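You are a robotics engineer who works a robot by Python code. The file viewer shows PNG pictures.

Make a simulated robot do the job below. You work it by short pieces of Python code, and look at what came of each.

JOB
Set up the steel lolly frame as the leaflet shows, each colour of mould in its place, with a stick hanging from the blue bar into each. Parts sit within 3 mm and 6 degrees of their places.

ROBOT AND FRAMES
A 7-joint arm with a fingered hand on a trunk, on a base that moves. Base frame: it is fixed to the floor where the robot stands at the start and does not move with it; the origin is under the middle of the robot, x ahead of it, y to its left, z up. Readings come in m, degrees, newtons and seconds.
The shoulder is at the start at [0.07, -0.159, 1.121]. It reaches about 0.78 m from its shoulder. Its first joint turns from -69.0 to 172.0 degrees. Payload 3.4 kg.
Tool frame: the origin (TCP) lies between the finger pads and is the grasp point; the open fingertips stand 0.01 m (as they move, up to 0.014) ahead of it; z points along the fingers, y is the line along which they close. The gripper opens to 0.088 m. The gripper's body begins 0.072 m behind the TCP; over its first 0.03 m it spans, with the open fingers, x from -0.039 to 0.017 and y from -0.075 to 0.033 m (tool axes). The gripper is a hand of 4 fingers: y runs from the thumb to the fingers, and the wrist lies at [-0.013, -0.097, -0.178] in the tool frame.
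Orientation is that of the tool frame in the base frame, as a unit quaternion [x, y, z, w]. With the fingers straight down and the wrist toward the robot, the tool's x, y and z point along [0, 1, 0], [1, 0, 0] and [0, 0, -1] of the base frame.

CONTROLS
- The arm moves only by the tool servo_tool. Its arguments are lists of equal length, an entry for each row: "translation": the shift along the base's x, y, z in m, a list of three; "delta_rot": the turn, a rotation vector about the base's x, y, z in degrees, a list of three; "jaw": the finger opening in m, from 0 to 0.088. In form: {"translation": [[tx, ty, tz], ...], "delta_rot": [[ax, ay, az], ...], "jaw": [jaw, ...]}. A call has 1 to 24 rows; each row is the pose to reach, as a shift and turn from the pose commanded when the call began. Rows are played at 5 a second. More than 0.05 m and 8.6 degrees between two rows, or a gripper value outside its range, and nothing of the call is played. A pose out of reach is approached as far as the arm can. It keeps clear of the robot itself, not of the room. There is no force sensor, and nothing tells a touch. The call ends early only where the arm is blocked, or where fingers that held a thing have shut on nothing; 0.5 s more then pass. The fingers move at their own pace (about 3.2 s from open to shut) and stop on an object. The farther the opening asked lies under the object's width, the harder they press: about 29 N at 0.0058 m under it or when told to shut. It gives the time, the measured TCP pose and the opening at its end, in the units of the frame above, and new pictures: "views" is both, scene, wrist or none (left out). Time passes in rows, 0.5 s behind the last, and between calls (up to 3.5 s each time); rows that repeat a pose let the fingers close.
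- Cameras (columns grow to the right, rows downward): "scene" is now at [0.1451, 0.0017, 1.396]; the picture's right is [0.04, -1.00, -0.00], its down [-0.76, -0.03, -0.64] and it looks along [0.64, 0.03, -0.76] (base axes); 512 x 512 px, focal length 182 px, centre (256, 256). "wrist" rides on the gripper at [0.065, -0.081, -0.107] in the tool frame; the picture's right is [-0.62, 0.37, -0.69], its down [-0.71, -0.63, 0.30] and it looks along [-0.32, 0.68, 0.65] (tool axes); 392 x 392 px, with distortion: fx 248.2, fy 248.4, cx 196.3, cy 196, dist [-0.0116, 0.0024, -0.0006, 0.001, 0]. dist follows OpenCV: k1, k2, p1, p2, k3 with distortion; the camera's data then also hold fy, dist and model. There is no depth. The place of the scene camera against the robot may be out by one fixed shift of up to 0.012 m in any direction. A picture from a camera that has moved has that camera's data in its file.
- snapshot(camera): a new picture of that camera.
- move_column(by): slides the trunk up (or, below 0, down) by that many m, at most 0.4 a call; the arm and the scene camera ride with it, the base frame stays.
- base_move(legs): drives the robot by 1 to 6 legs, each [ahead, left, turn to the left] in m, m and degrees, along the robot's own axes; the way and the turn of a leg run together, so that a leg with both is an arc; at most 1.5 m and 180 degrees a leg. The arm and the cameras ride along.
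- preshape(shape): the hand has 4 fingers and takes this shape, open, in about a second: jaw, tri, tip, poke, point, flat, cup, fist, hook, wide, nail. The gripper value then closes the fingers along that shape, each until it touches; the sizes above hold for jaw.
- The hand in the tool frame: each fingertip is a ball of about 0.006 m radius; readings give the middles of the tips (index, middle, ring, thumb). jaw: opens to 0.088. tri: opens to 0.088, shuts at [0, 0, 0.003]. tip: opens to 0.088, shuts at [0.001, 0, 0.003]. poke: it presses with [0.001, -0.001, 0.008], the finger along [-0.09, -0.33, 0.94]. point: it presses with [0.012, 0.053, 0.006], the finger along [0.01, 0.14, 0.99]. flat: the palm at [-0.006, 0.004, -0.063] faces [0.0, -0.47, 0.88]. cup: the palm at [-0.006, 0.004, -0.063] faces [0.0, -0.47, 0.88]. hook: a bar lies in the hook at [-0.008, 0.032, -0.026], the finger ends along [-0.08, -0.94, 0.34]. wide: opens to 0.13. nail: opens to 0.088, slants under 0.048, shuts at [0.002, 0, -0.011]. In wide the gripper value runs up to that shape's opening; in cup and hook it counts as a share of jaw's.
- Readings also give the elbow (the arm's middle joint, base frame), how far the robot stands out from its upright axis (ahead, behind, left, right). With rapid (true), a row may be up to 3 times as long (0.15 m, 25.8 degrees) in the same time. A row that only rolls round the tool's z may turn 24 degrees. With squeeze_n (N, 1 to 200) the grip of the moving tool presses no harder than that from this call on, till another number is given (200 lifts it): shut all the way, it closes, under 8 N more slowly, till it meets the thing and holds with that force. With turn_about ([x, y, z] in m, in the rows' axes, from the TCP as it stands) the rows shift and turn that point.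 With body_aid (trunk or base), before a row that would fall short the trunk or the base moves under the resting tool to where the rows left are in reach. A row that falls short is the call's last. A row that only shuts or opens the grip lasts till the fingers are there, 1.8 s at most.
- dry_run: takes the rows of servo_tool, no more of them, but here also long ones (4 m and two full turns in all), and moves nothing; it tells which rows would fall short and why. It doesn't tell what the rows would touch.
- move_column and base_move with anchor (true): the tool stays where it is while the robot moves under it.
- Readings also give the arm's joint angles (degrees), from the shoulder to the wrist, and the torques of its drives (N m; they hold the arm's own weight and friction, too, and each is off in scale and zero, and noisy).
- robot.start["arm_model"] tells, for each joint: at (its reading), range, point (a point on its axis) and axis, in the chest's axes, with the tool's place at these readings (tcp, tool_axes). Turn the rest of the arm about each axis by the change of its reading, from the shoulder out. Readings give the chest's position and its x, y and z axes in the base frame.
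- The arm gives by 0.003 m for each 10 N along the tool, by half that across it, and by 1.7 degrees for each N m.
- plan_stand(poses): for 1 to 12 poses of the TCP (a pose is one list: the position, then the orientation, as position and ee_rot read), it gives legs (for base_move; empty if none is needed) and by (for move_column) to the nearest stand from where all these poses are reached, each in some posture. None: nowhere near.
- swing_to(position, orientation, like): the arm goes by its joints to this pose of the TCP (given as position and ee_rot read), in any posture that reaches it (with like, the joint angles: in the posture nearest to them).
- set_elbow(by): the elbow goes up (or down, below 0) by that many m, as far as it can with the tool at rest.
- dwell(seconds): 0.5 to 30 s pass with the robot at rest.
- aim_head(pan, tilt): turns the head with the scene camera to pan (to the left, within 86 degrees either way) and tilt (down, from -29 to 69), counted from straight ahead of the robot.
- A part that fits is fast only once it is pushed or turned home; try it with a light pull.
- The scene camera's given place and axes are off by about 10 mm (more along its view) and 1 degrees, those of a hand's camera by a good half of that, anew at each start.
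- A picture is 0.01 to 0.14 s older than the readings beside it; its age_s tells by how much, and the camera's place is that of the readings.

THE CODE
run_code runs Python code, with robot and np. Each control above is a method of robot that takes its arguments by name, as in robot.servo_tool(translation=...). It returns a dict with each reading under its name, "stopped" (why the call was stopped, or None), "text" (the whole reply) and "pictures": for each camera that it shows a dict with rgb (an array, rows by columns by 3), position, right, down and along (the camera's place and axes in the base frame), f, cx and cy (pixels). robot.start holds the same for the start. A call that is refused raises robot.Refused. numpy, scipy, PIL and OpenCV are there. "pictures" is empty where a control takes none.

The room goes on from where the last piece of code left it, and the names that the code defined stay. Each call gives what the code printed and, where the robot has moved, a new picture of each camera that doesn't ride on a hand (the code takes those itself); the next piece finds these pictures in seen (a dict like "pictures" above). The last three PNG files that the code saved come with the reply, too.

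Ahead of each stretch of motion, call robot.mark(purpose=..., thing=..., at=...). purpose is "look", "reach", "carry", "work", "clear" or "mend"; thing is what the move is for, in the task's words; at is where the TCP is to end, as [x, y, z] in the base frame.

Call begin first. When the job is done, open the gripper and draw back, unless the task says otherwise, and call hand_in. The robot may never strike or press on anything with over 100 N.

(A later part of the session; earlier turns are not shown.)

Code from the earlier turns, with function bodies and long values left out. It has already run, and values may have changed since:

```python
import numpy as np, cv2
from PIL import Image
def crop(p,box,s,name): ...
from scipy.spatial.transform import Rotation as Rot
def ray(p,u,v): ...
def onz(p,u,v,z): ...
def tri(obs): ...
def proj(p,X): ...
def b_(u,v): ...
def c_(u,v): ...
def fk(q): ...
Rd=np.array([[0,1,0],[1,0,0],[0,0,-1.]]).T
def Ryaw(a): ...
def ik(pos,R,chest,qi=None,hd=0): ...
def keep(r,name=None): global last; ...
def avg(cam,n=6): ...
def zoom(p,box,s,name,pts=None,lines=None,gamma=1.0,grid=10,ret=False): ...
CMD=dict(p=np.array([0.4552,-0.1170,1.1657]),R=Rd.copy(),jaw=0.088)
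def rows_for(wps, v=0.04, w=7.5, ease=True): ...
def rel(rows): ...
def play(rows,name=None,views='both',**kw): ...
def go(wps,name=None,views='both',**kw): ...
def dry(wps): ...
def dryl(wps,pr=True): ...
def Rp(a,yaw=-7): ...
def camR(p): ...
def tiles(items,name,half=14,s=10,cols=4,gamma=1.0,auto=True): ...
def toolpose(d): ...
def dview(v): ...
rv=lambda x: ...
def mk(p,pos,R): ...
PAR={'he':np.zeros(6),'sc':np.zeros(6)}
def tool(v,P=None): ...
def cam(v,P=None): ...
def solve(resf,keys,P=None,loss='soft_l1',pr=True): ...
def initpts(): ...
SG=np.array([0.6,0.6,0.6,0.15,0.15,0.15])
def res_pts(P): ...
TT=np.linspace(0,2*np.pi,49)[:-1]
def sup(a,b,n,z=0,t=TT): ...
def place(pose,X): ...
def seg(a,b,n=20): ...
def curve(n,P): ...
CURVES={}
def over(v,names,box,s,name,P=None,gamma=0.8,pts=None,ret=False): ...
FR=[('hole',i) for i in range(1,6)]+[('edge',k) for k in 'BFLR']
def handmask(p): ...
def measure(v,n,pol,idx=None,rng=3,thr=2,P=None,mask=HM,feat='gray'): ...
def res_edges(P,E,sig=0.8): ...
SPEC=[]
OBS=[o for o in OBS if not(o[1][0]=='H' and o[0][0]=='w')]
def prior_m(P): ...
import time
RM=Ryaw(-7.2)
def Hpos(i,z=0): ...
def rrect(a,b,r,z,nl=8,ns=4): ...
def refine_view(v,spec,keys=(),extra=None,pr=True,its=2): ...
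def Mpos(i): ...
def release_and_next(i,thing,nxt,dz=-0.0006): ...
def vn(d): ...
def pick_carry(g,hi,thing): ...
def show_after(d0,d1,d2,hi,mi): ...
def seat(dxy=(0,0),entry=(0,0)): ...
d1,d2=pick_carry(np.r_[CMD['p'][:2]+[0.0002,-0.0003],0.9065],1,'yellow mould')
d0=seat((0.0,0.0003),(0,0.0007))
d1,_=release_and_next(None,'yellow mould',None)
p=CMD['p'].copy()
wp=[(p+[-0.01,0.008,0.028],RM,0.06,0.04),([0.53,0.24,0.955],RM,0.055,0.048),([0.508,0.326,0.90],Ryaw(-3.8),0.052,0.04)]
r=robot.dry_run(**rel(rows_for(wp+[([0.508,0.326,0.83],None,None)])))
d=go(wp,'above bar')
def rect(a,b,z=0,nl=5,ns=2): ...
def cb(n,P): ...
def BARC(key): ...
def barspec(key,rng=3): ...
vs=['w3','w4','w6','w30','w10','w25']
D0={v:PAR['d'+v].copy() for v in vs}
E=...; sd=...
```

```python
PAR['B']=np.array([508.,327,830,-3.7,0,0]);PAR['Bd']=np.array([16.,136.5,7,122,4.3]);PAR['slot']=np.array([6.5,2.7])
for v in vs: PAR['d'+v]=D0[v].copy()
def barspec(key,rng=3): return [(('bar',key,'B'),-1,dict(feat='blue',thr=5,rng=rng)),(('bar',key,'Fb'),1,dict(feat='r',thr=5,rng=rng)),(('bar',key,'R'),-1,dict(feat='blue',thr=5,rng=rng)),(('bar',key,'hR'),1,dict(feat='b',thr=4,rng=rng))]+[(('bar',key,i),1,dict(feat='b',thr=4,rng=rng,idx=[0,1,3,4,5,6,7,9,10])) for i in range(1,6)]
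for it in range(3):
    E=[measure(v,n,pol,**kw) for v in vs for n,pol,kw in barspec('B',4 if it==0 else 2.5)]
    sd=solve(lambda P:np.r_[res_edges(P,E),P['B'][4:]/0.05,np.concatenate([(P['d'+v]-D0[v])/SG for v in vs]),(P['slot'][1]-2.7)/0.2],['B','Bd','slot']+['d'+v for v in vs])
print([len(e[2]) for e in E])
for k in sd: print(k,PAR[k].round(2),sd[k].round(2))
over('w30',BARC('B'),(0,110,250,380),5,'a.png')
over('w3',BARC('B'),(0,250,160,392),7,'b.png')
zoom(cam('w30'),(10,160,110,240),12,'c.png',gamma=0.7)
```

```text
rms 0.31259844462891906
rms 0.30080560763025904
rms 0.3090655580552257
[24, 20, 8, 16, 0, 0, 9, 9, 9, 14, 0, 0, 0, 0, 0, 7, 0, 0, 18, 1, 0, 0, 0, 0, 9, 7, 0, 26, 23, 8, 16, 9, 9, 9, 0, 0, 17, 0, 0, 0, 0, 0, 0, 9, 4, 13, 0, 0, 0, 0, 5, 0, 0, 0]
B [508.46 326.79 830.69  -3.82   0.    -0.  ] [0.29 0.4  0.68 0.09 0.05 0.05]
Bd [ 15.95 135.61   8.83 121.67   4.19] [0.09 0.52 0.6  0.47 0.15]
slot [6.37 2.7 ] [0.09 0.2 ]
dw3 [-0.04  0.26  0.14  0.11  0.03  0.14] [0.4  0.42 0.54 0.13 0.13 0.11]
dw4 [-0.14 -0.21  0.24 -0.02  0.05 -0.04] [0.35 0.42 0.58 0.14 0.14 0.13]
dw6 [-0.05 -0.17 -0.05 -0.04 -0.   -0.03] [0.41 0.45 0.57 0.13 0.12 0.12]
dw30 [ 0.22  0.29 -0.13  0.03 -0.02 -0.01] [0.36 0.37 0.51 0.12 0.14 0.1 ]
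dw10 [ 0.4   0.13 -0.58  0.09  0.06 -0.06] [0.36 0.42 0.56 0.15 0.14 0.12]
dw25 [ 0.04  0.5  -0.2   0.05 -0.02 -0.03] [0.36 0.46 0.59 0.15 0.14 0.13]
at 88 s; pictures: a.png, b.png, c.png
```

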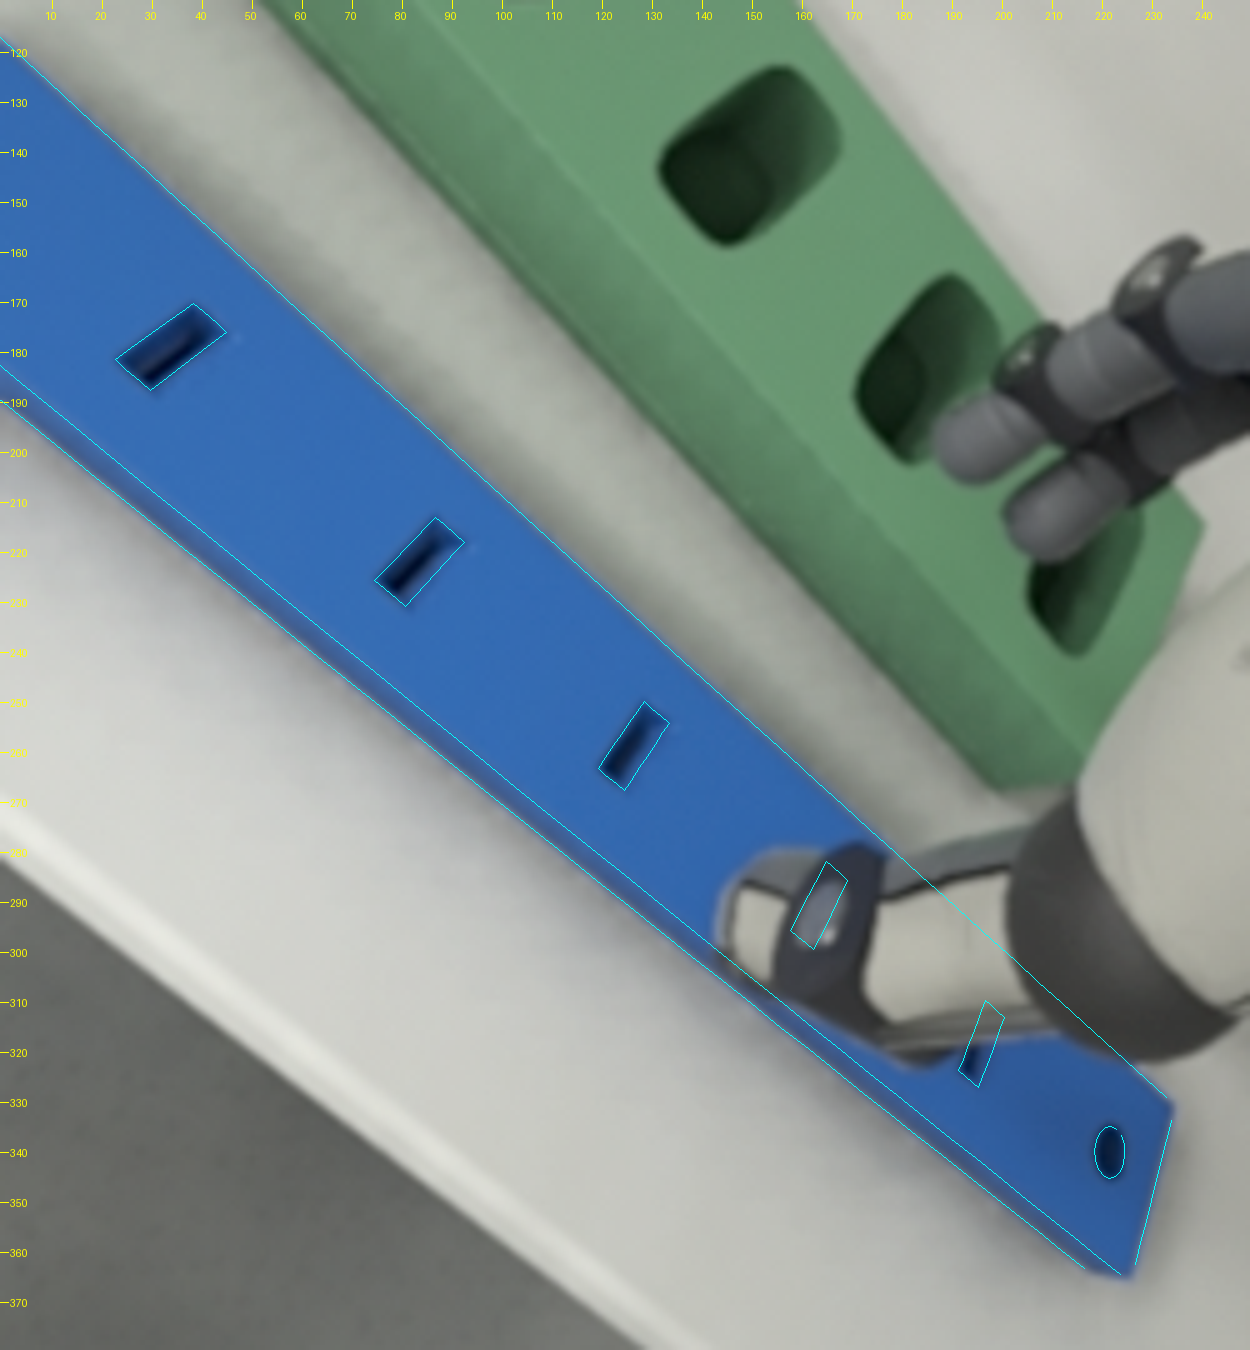

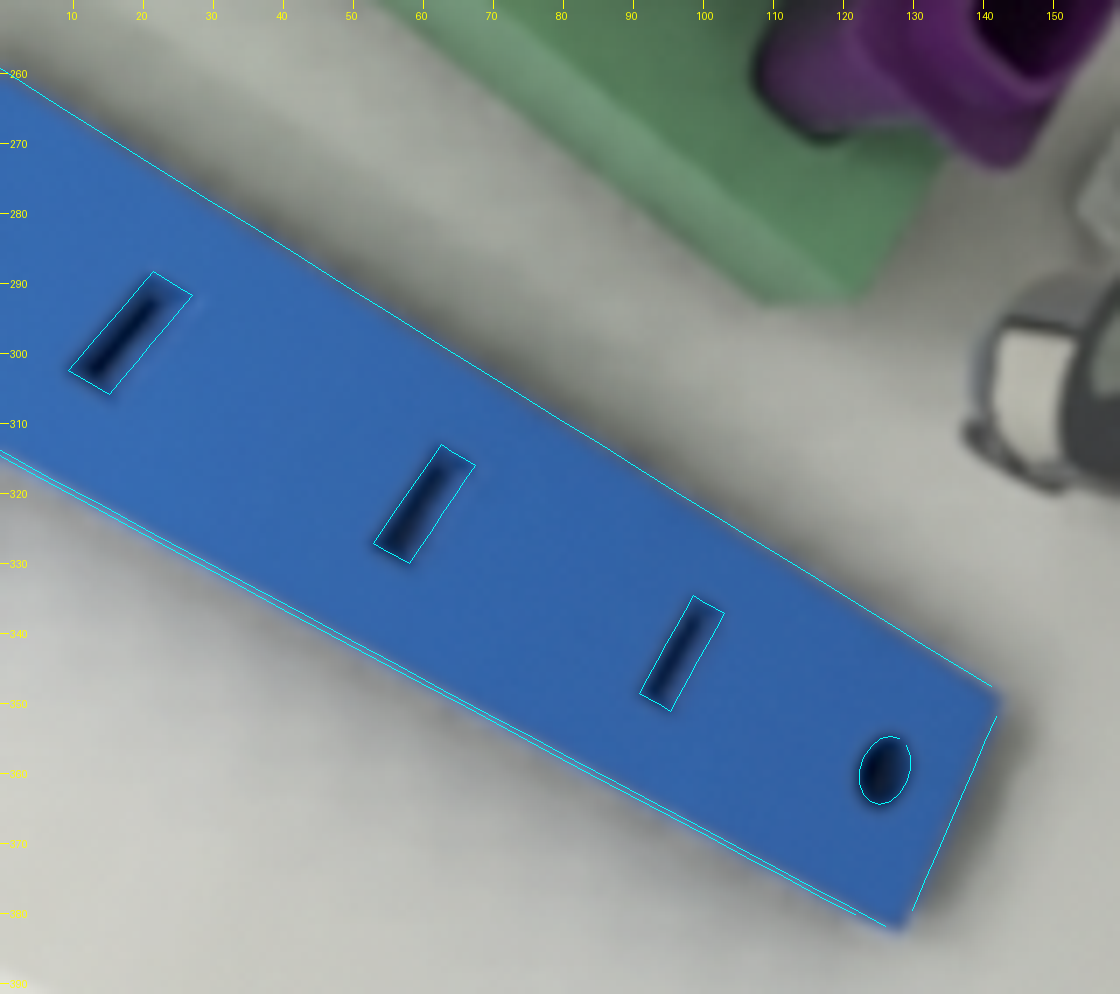

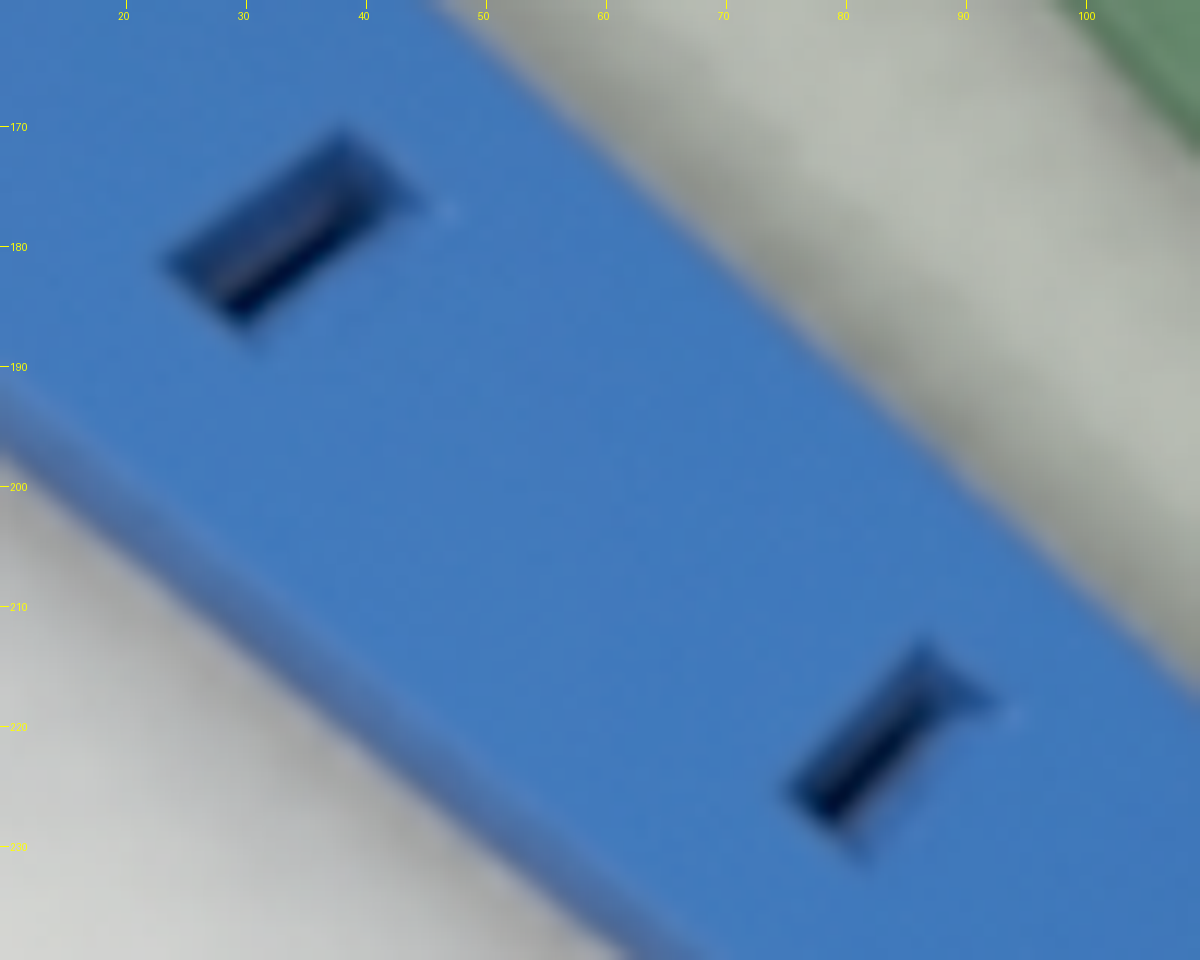

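```python
print(tool('w30')[0]-CMD['p'])
RB=Ryaw(-3.8)
g=np.array([0.5085,0.3247,0.8304])
rows=rows_for([(g+[0,0,0.015],RB,0.048,0.025),(g,RB,0.046,0.007)])+[(g,RB,0.046),(g,RB,0.02)]
d=play(rows,'grip bar',squeeze_n=10)
v=vn(d)
over(v,BARC('B'),(0,50,350,392),3,'a.png')
zoom(d['wrist'],(120,170,260,310),8,'b.png',gamma=0.7)
```

```text
[0.0009 0.0012 0.0003]
31 grip bar t 91.3 pos [0.5088, 0.3259, 0.8316] rot [0.731, 0.683, 0.0, -0.004] open 0.0257 stopped None 
  q [106.7, 23.3, 50.9, 117.7, 47.8, 63.9, -64.7] tq [10.37, -0.92, 3.65, -1.65, -0.18, 0.18, 0.18] chest [0.0496, 0.3292, 1.1206]
  meas-cmd mm [0.3 1.2 1.2] deg [ 0.33  0.31 -0.09] tips [[0.0068, 0.0173, 0.0029], [-0.0066, 0.0182, 0.0028], [-0.021, -0.006, -0.0519], [-0.0003, -0.0207, 0.0027]]
at 91 s; pictures: scene, a.png, b.png
```

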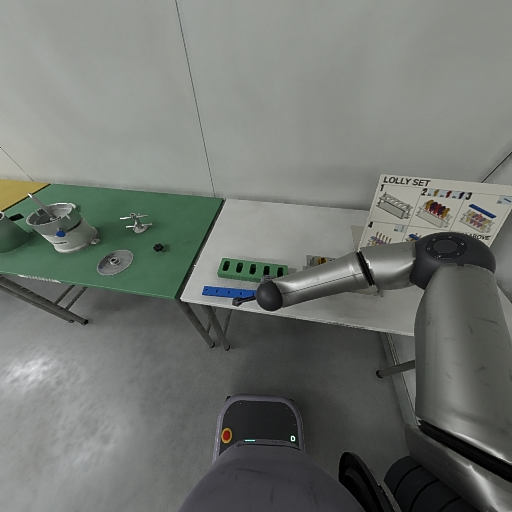

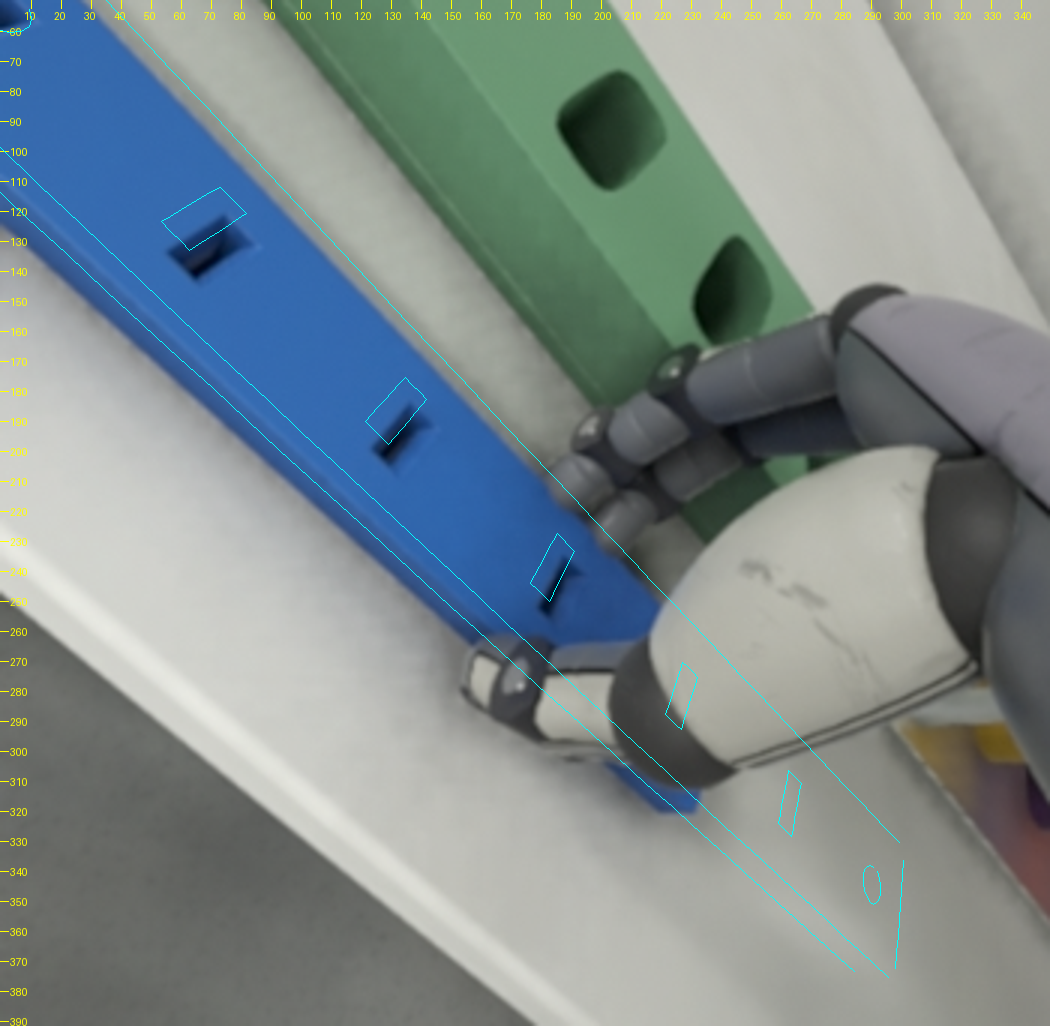

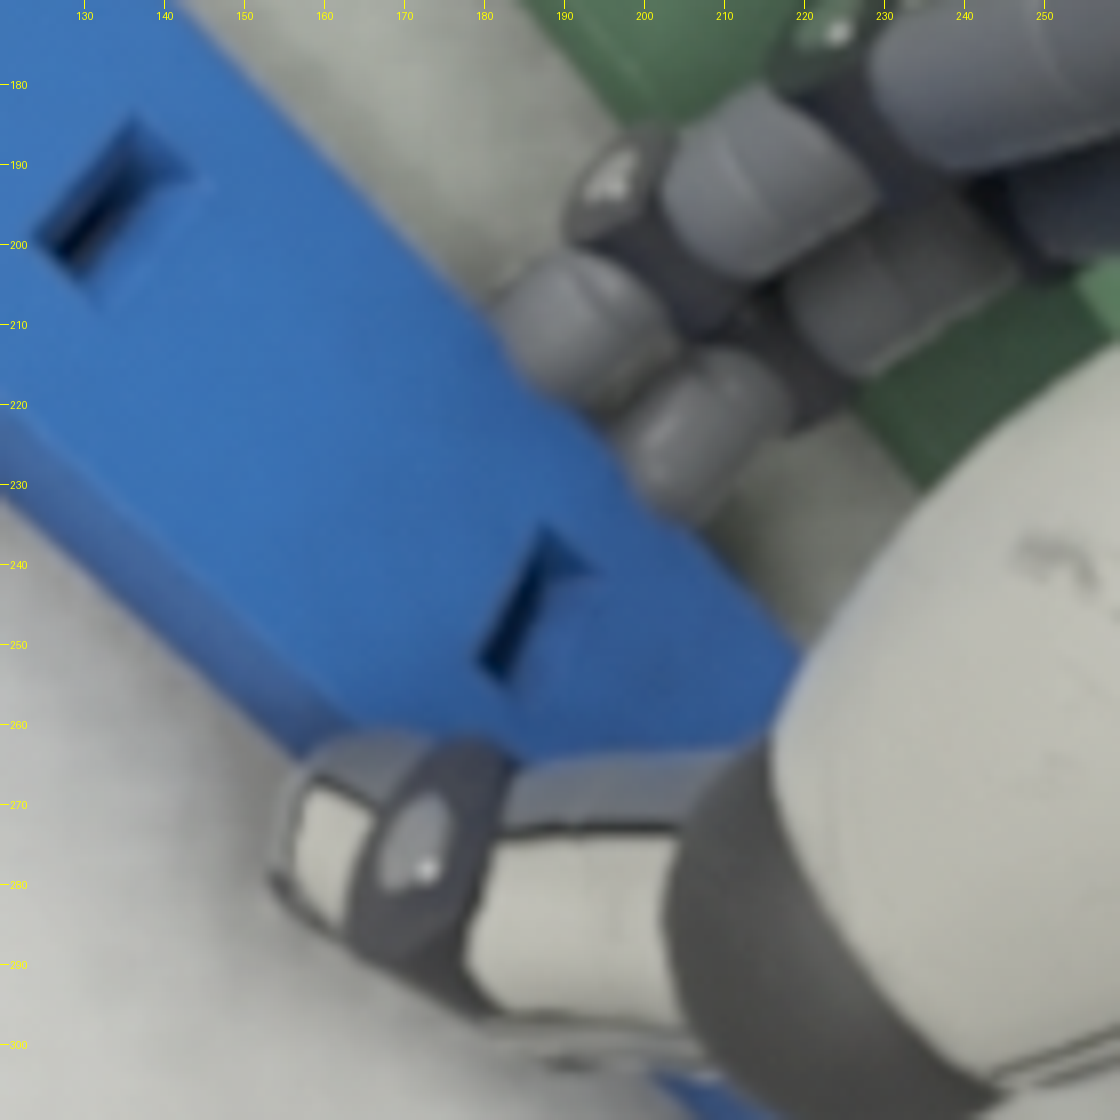

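```python
PAR['slot']=np.array([6.5,3.4]);PAR['Bd']=np.array([16.,135.2,8.2,121.1,4.2])
PAR['B']=np.array([511.,405.5,830.7,-3.8,0,0])
def barspec(key,rng=3,ends='RL'): return [(('bar',key,'B'),-1,dict(feat='blue',thr=5,rng=rng)),(('bar',key,'Fb'),1,dict(feat='r',thr=5,rng=rng))]+[(('bar',key,e),-1,dict(feat='blue',thr=5,rng=rng)) for e in ends]+[(('bar',key,'h'+e),1,dict(feat='b',thr=4,rng=rng)) for e in ends]+[(('bar',key,i),1,dict(feat='b',thr=4,rng=rng,idx=[0,1,3,4,5,6,7,9,10])) for i in range(1,6)]
refine_view(v,barspec('B',4),['B'],lambda P:np.r_[(P['B'][2]-830.7)/0.5,P['B'][4:]/0.1],its=3)
over(v,BARC('B'),(0,30,350,392),3,'a.png')
zoom(d['scene'],(180,230,400,330),5,'b.png',gamma=0.7)
print(tool(v)[0])
```

```text
rms 0.7838560169237396
[23, 16, 0, 0, 0, 0, 0, 1, 9, 9, 8]
dw31 [ 0.   -0.   -0.13  0.02  0.01 -0.  ] [0.6  0.6  0.42 0.14 0.15 0.15]
B [510.17 406.61 830.79  -3.71  -0.01  -0.  ] [0.67 0.61 0.4  0.23 0.1  0.1 ]
[0.5085 0.3251 0.8308]
at 91 s; pictures: a.png, b.png
```

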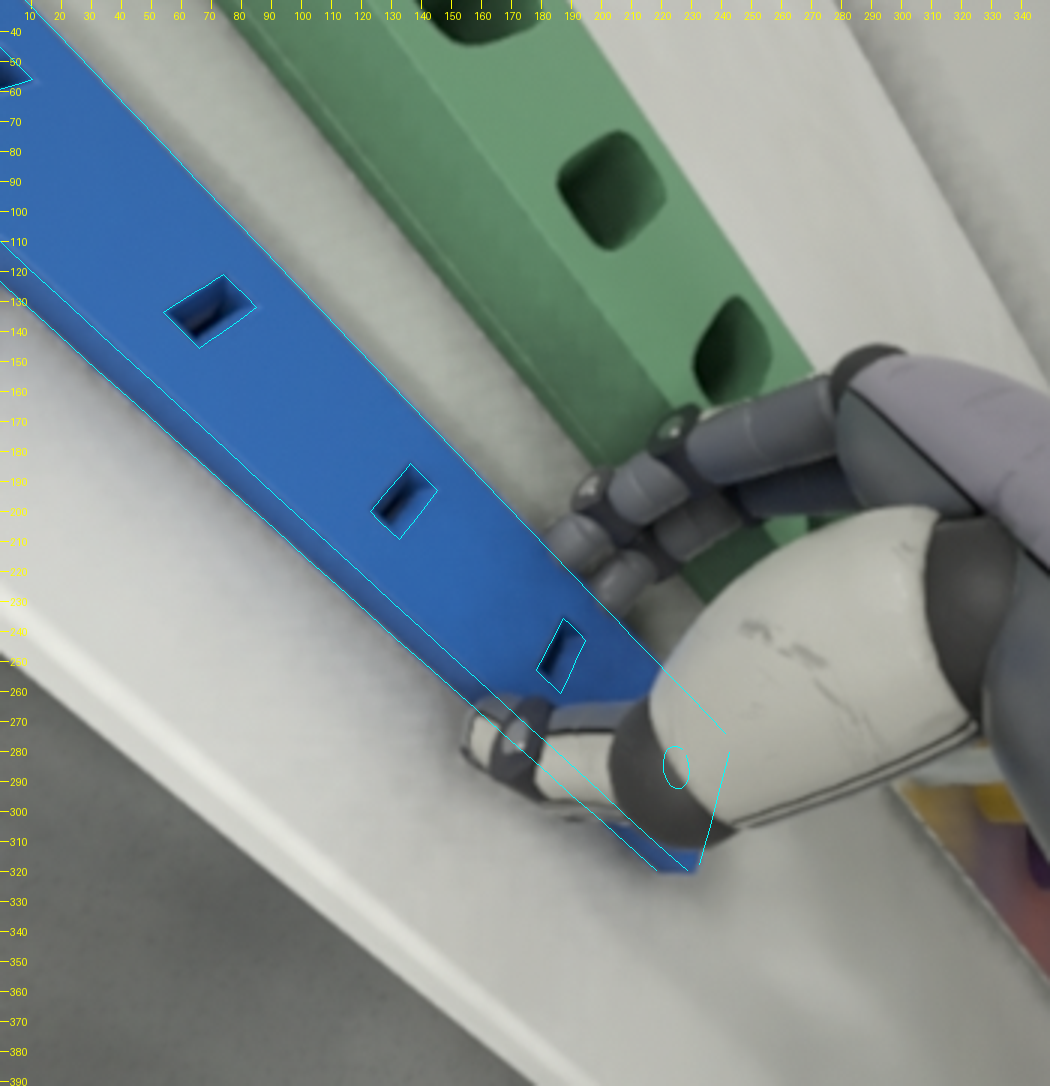

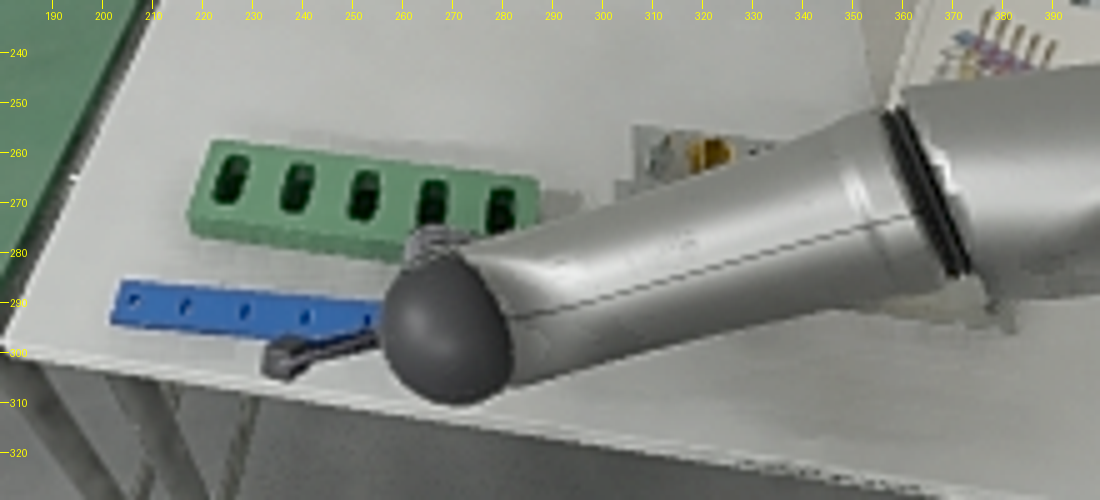

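```python
p=CMD['p'].copy()
g=np.array([0.5120,0.4056,0.8300])
robot.mark(purpose='mend',thing='blue bar',at=list(g))
CMDj=CMD['jaw'];CMD['jaw']=0.048
rows=[(p,RB,0.048)]+rows_for([(p+[-0.001,0.006,0.006],RB,0.048,0.01),(g+[0,-0.006,0.006],RB,0.048,0.025),(g,RB,0.048,0.005)])
d=play(rows,'at bar middle')
v=vn(d)
refine_view(v,barspec('B',4),['B'],lambda P:np.r_[(P['B'][2]-830.7)/1,P['B'][4:]/0.1],its=3)
over(v,BARC('B'),(0,30,350,392),3,'a.png');print(tool(v)[0])
```

```text
32 at bar middle t 94.3 pos [0.5131, 0.4062, 0.8305] rot [0.731, 0.683, 0.001, -0.003] open 0.0486 stopped None 
  q [102.5, 9.0, 57.0, 106.2, 54.3, 67.4, -64.4] tq [10.03, -0.55, 3.74, -1.96, -0.12, 0.06, 0.1] chest [0.0495, 0.3296, 1.1206]
  meas-cmd mm [1.1 0.6 0.5] deg [ 0.33  0.15 -0.09] tips [[0.0082, 0.0293, 0.0036], [-0.0082, 0.0301, 0.0031], [-0.0207, -0.0067, -0.0466], [-0.0001, -0.0307, 0.0034]]
rms 0.5923403695143395
[29, 26, 8, 0, 16, 5, 9, 9, 8, 0, 5]
dw32 [-0.   -0.    0.04  0.01  0.05  0.  ] [0.6  0.6  0.52 0.1  0.15 0.15]
B [510.82 407.03 830.59  -3.66  -0.01  -0.02] [0.61 0.61 0.53 0.17 0.09 0.1 ]
[0.5126 0.4059 0.8301]
at 94 s; pictures: scene, a.png
```

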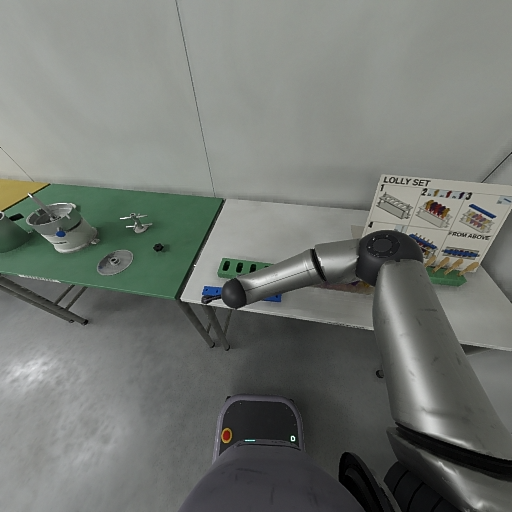

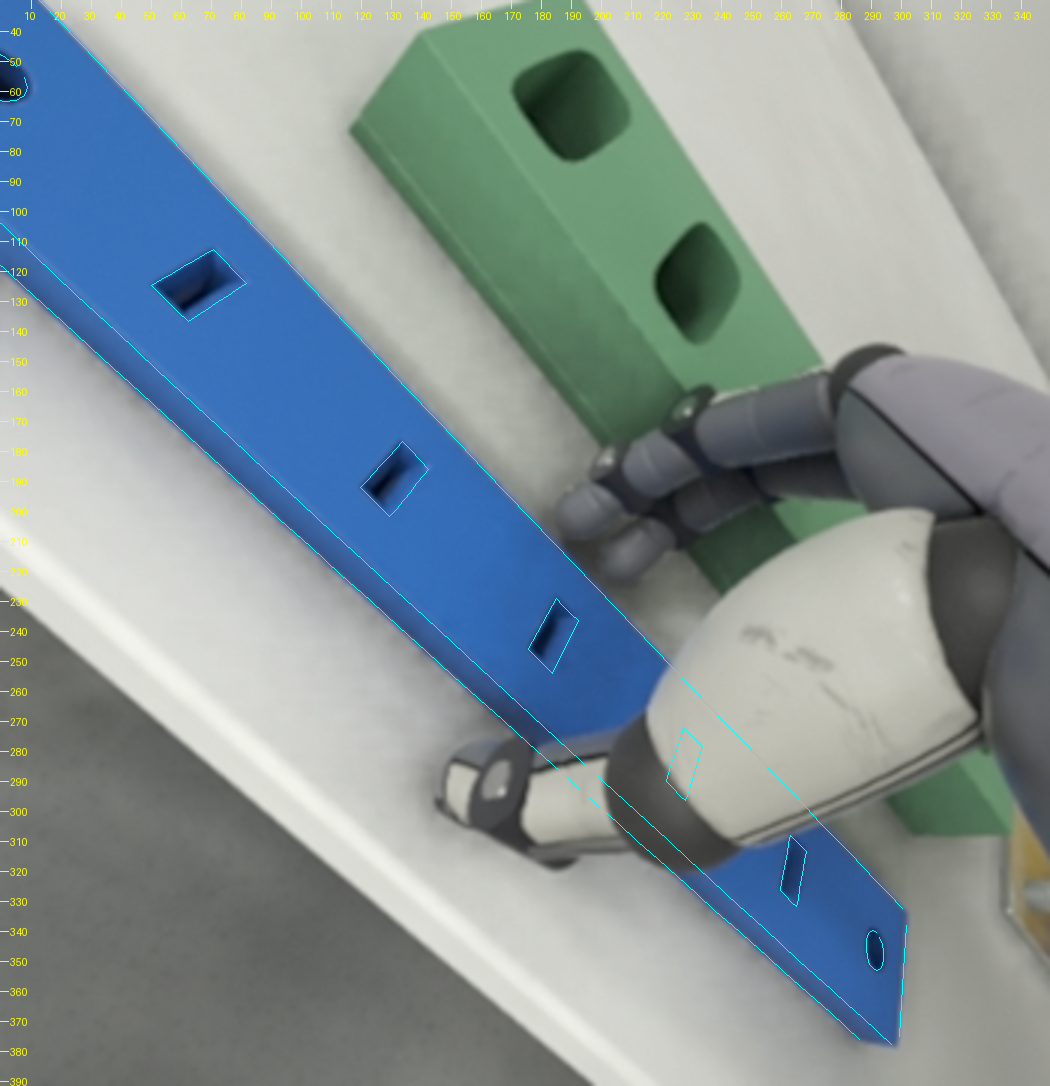

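```python
g=CMD['p']+[0,0.0008,0]
robot.mark(purpose='reach',thing='blue bar',at=list(g))
d=play([(g,RB,0.048),(g,RB,0.02)],'grip bar 2')
assert 0.023<d['r']['opening']<0.032
v=vn(d)
refine_view(v,barspec('B',4),['B'],lambda P:np.r_[(P['B'][2]-830.7)/1,P['B'][4:]/2],its=3)
assert abs(PAR['B'][1]-407)<3
robot.mark(purpose='carry',thing='blue bar',at=list(Hpos(3,27)))
d=go([(g+[0,0,0.012],RB,None,0.006),(g+[0,-0.004,0.05],RB,None,0.02)],'lift bar')
v=vn(d)
def carry_pose(key,v0,v1):
    p0,R0=tool(v0);p1,R1=tool(v1);b=PAR[key];Rb=rv([b[4],b[5],0])@rv([0,0,b[3]]);dR=R1@R0.T
    Rn=dR@Rb;z=Rn[:,2];ax=np.cross([0,0,1],z);s=np.linalg.norm(ax);t=np.degrees(ax/max(s,1e-9)*np.arcsin(s));Y=rv(t).T@Rn
    PAR[key]=np.r_[(p1+dR@(b[:3]/1000-p0))*1000,np.degrees(np.arctan2(Y[1,0],Y[0,0])),t[:2]]
carry_pose('B','w33',v);print(PAR['B'])
refine_view(v,barspec('B',4),['B'],lambda P:np.r_[P['B'][4:]/5],its=3)
over(v,BARC('B'),(0,30,350,392),3,'a.png');print(tool(v)[0])
zoom(d['scene'],(180,230,400,330),5,'b.png',gamma=0.7)
```

```text
33 grip bar 2 t 95.9 pos [0.5122, 0.4075, 0.8301] rot [0.73, 0.684, 0.001, -0.003] open 0.0273 stopped None 
  q [102.4, 8.9, 57.0, 106.1, 54.2, 67.4, -64.3] tq [10.09, -0.36, 3.61, -1.61, -0.03, 0.07, 0.11] chest [0.0496, 0.3295, 1.1206]
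  meas-cmd mm [0.2 1.1 0.1] deg [0.33 0.15 0.07] tips [[0.0072, 0.0187, 0.0028], [-0.0071, 0.0188, 0.0027], [-0.0212, -0.0054, -0.0513], [0.0, -0.021, 0.0016]]
rms 0.6546494271418324
[29, 27, 8, 0, 16, 3, 9, 9, 9, 0, 7]
dw33 [ 0.   -0.    0.02  0.    0.   -0.  ] [0.6  0.6  0.52 0.15 0.15 0.15]
B [509.55 407.39 830.64  -3.58  -0.13  -0.67] [0.61 0.61 0.53 0.17 0.19 0.56]
34 lift bar t 97.9 pos [0.5134, 0.4035, 0.8801] rot [0.73, 0.684, 0.001, -0.003] open 0.0274 stopped None 
  q [108.9, 11.6, 60.5, 109.5, 61.0, 68.9, -68.3] tq [10.99, 0.53, 4.1, -2.28, -0.16, 0.21, 0.12] chest [0.0496, 0.3295, 1.1206]
  meas-cmd mm [1.4 1.1 0.1] deg [0.33 0.15 0.07] tips [[0.0072, 0.0187, 0.0028], [-0.0071, 0.0188, 0.0027], [-0.0219, -0.0041, -0.0554], [0.0, -0.021, 0.0016]]
[510.133  403.6869 880.9093  -3.5664  -0.1456  -0.6349]
rms 0.5262277204933232
[29, 26, 8, 0, 16, 4, 9, 9, 8, 0, 6]
dw34 [-0. -0.  0. -0.  0.  0.] [0.6  0.6  0.6  0.15 0.15 0.15]
B [510.08 403.66 880.85  -3.58   0.36  -1.31] [0.61 0.61 0.63 0.17 0.19 0.6 ]
[0.5129 0.4031 0.88  ]
at 98 s; pictures: scene, a.png, b.png
```

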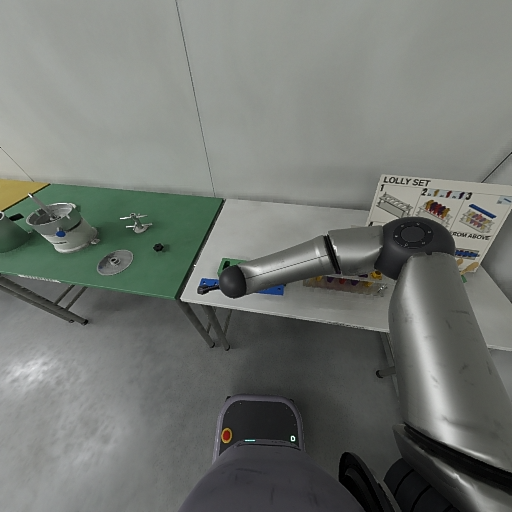

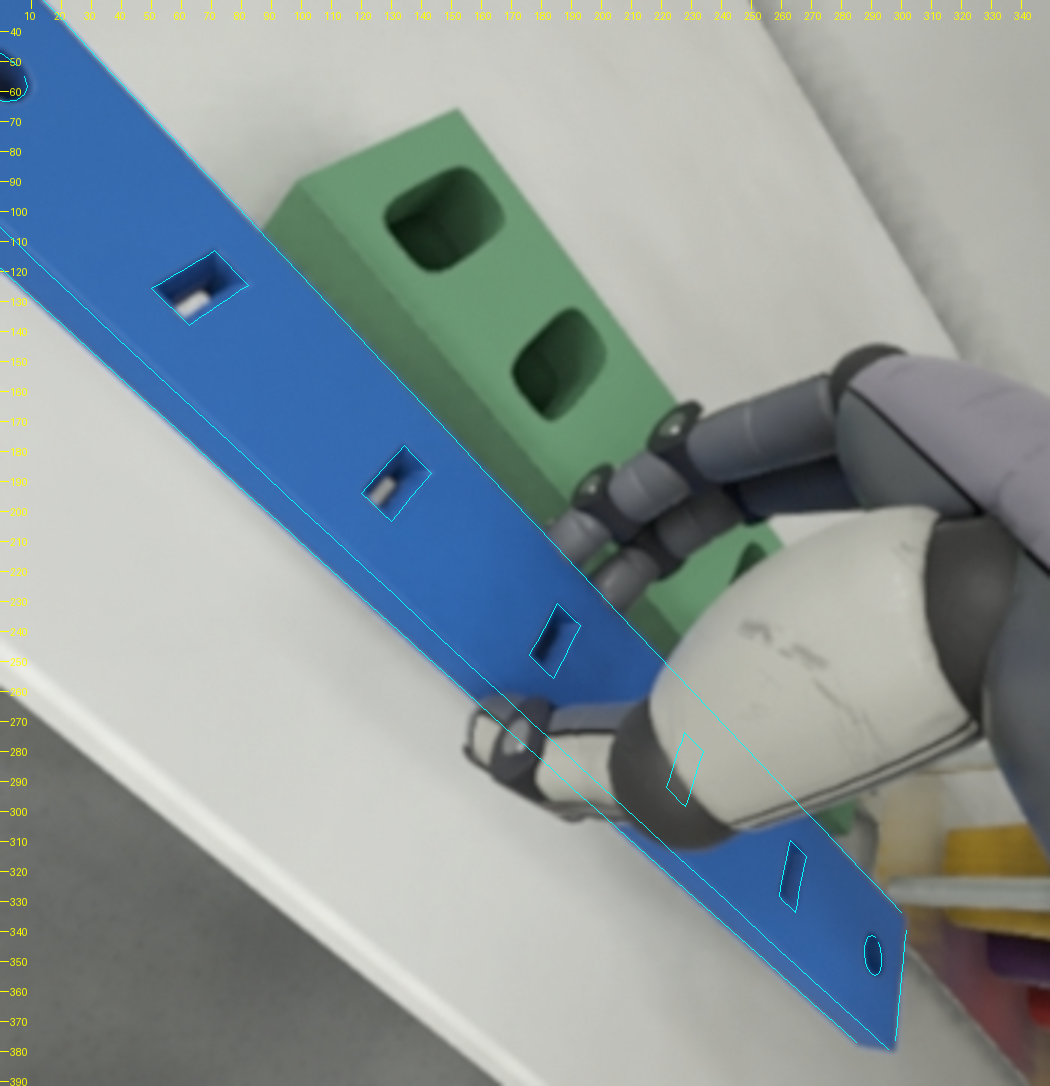

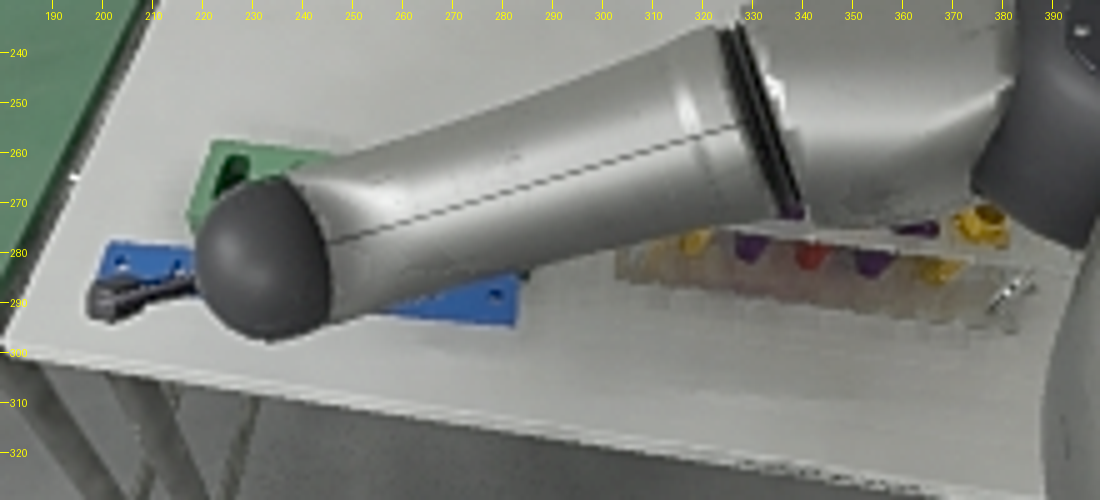

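```python
def hspec(hs): return [(('hole',i),1,dict(idx=range(15,35),rng=2,thr=1.2)) for i in hs]
def bidx(lo,hi=200): return [i for i in range(30) if lo<(i/29*267-133.5)<hi]
FS={'w1':[(('edge','B'),1,{})]+hspec(range(1,6)),'w2':[(('edge','B'),1,dict(idx=bidx(-120))),(('edge','L'),1,dict(idx=range(0,4))),(('edge','L'),-1,dict(idx=range(6,12)))]+hspec(range(1,4))}
for vs_,hi in ((('w7','w8','w9'),5),(('w12','w13','w14'),4),(('w17','w18','w19'),3),(('w22','w23','w24'),2),(('w27','w28','w29'),1)):
    for v_ in vs_:
        FS[v_]=[(('edge','B'),1,dict(idx=bidx((3-hi)*42+22,100 if v_=='w28' else 200)))]+hspec(range(max(1,hi-2),hi))+([(('edge','L'),1,dict(idx=range(0,4)))] if hi<3 else [])
        PAR.setdefault('d'+v_,np.zeros(6))
t0=time.time()
EF=[measure(v_,n,pol,**kw) for v_ in FS for n,pol,kw in FS[v_]]
sd=solve(lambda P:np.r_[res_edges(P,EF),np.concatenate([P['d'+v_]/SG for v_ in FS]),(P['Fd'][1]-39.8)/0.05],['F','Fd','hole']+['d'+v_ for v_ in FS])
for k in ('F','Fd','hole'): print(k,PAR[k].round(2),sd[k].round(2))
print(time.time()-t0)
PAR['pin']=np.array([121.,0,6.5,19,3.2,37,40.])
def cp(n,P):
    y,x,r0,h0,r1,h1,h2=P['pin'];r,z={0:(r0,0),1:(r0,h0),2:(r1,h0),3:(r1,h1),4:(r1*0.4,h2)}[n[2]]
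    return place(P['F'],sup(r,r,2,z,np.linspace(0,2*np.pi,25))+[x,y*n[1],0])
CURVES['pin']=cp
PINS=[('pin',s,k) for s in(1,-1) for k in range(5)]
def pinviews(vs,side,name,half=32,s=6,names=PINS):
    ims=[]
    for v_ in vs:
        c=cam(v_);u,w=proj(c,place(PAR['F'],np.array([0,121*side,22])))[0].round().astype(int);box=(u-half,w-half,u+half,w+half)
        a=c['rgb'].astype(float);cc=a[max(box[1],0):box[3],max(box[0],0):box[2]];lo,hi=np.percentile(cc,[3,99.5]);c=dict(c);c['rgb']=np.clip((a-lo)/(hi-lo)*230+20,0,255).astype(np.uint8)
        ims.append(zoom(c,box,s,None,lines=[proj(c,curve(n,PAR)) for n in names],ret=True))
    W=ims[0].width+3;o=Image.new('RGB',(W*3,W*((len(ims)+2)//3)))
    for i,im in enumerate(ims): o.paste(im,(W*(i%3),W*(i//3)))
    o.save(name)
pinviews(['w2','w4','w6','w19','w23','w24','w27','w28','w29'],1,'a.png')
pinviews(['w1','w3','w9','w12','w17','w22'],-1,'b.png')
```

```text
rms 0.3201471067570023
F [580.21  51.14 893.91  -7.09] [0.37 0.24 0.45 0.08]
Fd [ 42.1   39.8  136.03] [0.11 0.05 0.32]
hole [25.36 11.88  3.71] [0.19 0.07 0.08]
2.9367258548736572
at 98 s; pictures: a.png, b.png
```

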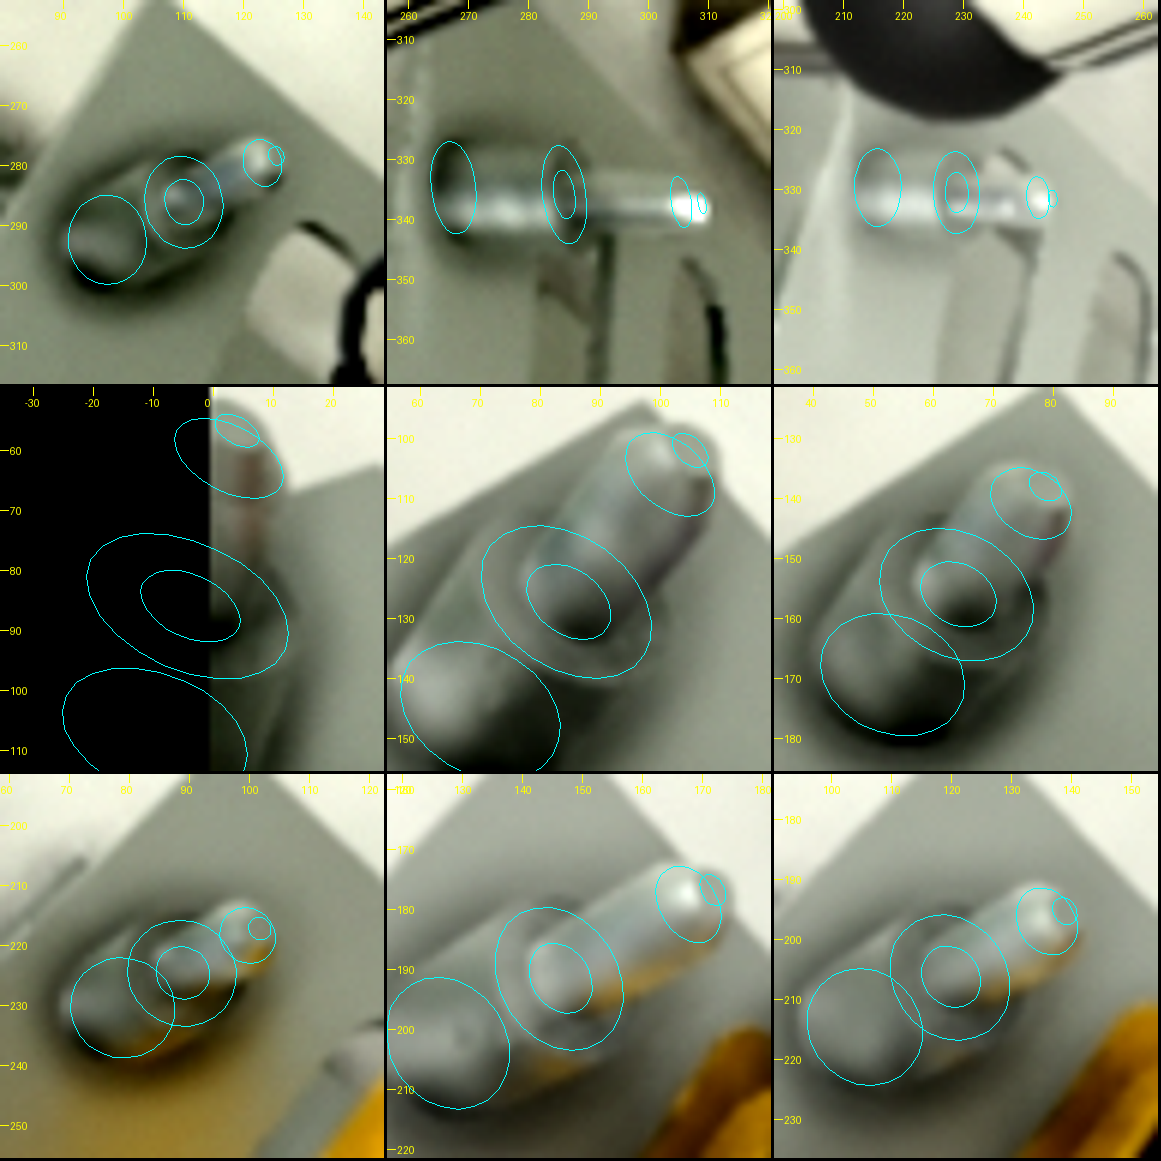

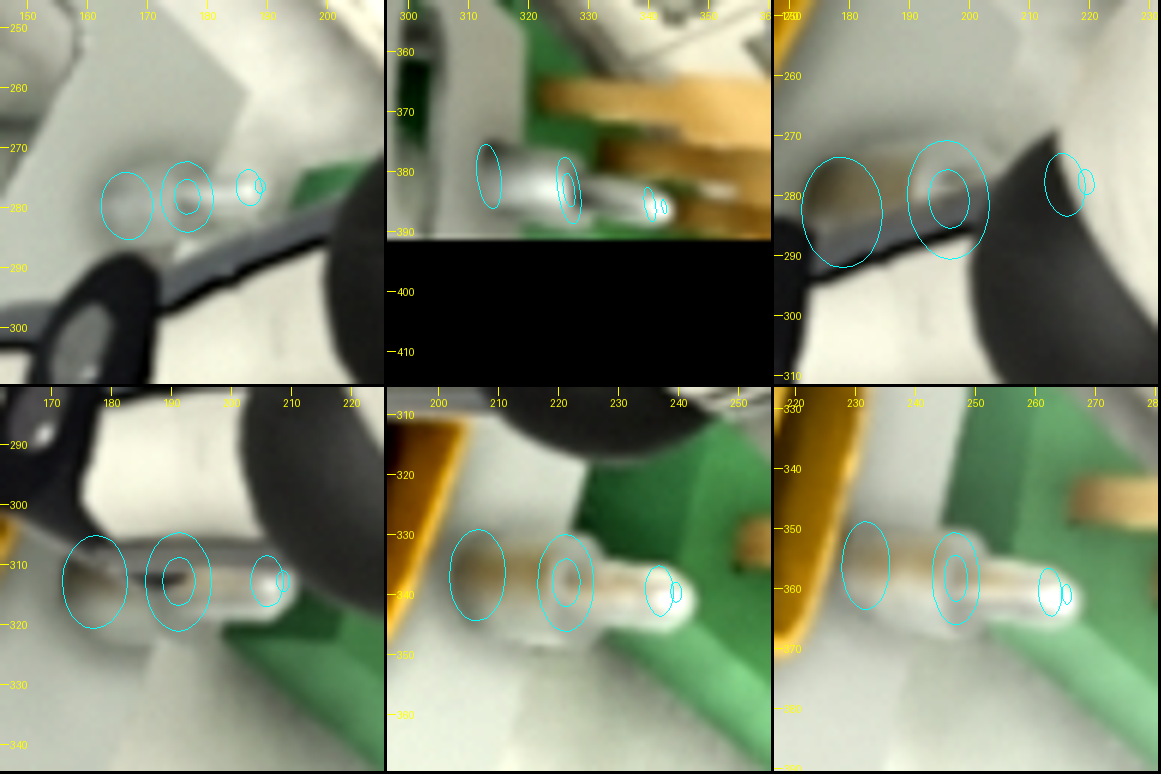

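```python
PINOBS=[('w2',1,123,279.3),('w23',1,101.7,105.3),('w28',1,167.7,178.7),('w4',1,305.8,337.5),('w29',1,136,196.3),('w27',1,99.5,218.2),('w24',1,76.2,140.5),('w12',-1,205.7,313.9),('w17',-1,237.5,340.7),('w22',-1,262.8,361.5),('w3',-1,341,386.1),('w1',-1,186.7,277)]
PAR['pin']=np.array([121.5,0,7,20,3.8,37,41.]);PAR['pn']=np.array([121.5,37.])
def res_pin(P): return np.concatenate([(proj(cam(v_,P),place(P['F'],np.array([0,s*P['pn'][0],P['pn'][1]])))[0]-[u,w])/0.5 for v_,s,u,w in PINOBS])
t0=time.time()
OV=set(o[0] for o in OBS)
EM=[measure(v_,n,pol,**kw) for v_,n,pol,kw in SPEC if n[0]=='rim' and n[1] in('M2','M3','M4')]
def prior_f(P):
    F=P['F'];pt,a,b=P['Fd'];r=[]
    for n,X in [('topBL',[a,b,0]),('topBR',[a,-b,0]),('topFL',[-a,b,0])]+[('H%d'%i,[0,(3-i)*pt,0]) for i in range(1,6)]: r+=list((place(F,np.array(X))*1000-P['X'+n])/0.3)
    for i in (2,3,4): r+=list(P['M%d'%i][4:]/0.5)
    return np.array(r)
keys=['F','Fd','hole','pn','he','sc','rim','M2','M3','M4']+[k for k in PAR if k[0]=='X']+['d'+v_ for v_ in set(FS)|OV]
sd=solve(lambda P:np.r_[res_edges(P,EF+EM),res_pts(P),res_pin(P),prior_f(P),np.concatenate([P['d'+v_]/SG for v_ in FS if v_ not in OV])],keys)
for k in ('F','Fd','hole','pn','he','sc'): print(k,PAR[k].round(2),sd[k].round(2))
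print(res_pin(PAR).reshape(-1,2).round(1).tolist(),time.time()-t0)
PAR['pin'][[0,5]]=PAR['pn']
refine_view('w34',barspec('B',2.5),['B','Bd'],lambda P:np.r_[P['B'][4:]/[5,0.7]],its=2)
```

```text
rms 0.39844112761371414
F [579.78  51.29 893.99  -7.21] [1.04 0.85 1.12 0.11]
Fd [ 42.11  39.95 136.05] [0.09 0.23 0.26]
hole [25.11 11.88  3.69] [0.19 0.06 0.08]
pn [121.22  37.34] [0.26 0.29]
he [-3.46  1.61 -0.11 -0.33  0.02  0.88] [0.75 1.16 1.1  0.12 0.12 0.1 ]
sc [-9.05 -4.14 14.71  0.06  0.07  0.42] [2.7  3.35 2.44 0.32 0.26 0.2 ]
[[0.3, 0.6], [-0.4, 0.2], [0.0, 0.1], [0.1, -0.5], [-0.2, 0.5], [0.1, 0.1], [-0.3, 0.0], [0.9, -0.4], [-0.1, -0.5], [0.2, -0.1], [0.0, -0.5], [1.1, 0.2]] 8.679386377334595
rms 0.3744373440758672
[29, 26, 8, 0, 16, 5, 9, 9, 8, 0, 6]
dw34 [ 0.   -0.    0.   -0.    0.01  0.  ] [0.6  0.6  0.6  0.15 0.15 0.15]
B [510.3  403.78 881.04  -3.63   0.46  -0.14] [0.64 0.61 0.65 0.17 0.19 0.59]
Bd [ 15.98 134.97   9.16 121.1    4.43] [0.22 0.6  0.6  0.31 0.17]
at 98 s; pictures: none, as the robot has not moved
```

```python
def cmd_for(key,v,target,base=None):
    # command pose that brings the held thing from its pose in view v to target
    base=base or dview(v)['cmd'];b=PAR[key];t=np.array(target,float)
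    dR=rv([t[4],t[5],0])@rv([0,0,t[3]])@(rv([b[4],b[5],0])@rv([0,0,b[3]])).T
    p0,R0=tool(v);p1=t[:3]/1000+dR@(p0-b[:3]/1000)
    return base['p']+(p1-p0),dR@base['R']
F=PAR['F']
pT,RT=cmd_for('B','w34',[F[0],F[1],948,F[3],0,0]);print(pT,np.degrees(Rot.from_matrix(RT@Rd.T).as_rotvec()))
wp=[([0.522,0.36,0.965],RB,None,0.035),(pT+[0,0.02,0.02],RT,None,0.042),(pT,RT,None,0.012)]
r=robot.dry_run(**rel(rows_for(wp)));assert r['text'].startswith('every'),r['text']
d=go(wp,'bar above pins');v=vn(d)
carry_pose('B','w34',v);print(PAR['B'])
over(v,BARC('B')+FR[5:]+PINS,(0,0,392,392),3,'a.png')
zoom(d['scene'],(290,210,420,300),8,'b.png',gamma=0.7)
```

```text
[0.5814 0.0497 0.947 ] [-0.4645  0.1411 -7.3829]
35 bar above pins t 101.8 pos [0.5812, 0.0513, 0.9459] rot [0.751, 0.661, -0.003, 0.003] open 0.0262 stopped None 
  q [125.1, 69.3, 49.4, 108.0, 69.5, 54.2, -127.1] tq [8.4, -5.48, 4.7, -1.93, -0.12, -0.28, 0.18] chest [0.0492, 0.3278, 1.1208]
  meas-cmd mm [-0.2  1.6 -1.1] deg [-0.03 -0.14  0.09] tips [[0.0079, 0.0188, 0.0038], [-0.0079, 0.0189, 0.0036], [-0.0219, -0.0041, -0.0554], [0.0, -0.021, 0.0016]]
[578.4708  51.2318 947.5948  -7.1701  -0.2495  -0.1866]
at 102 s; pictures: scene, a.png, b.png
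```

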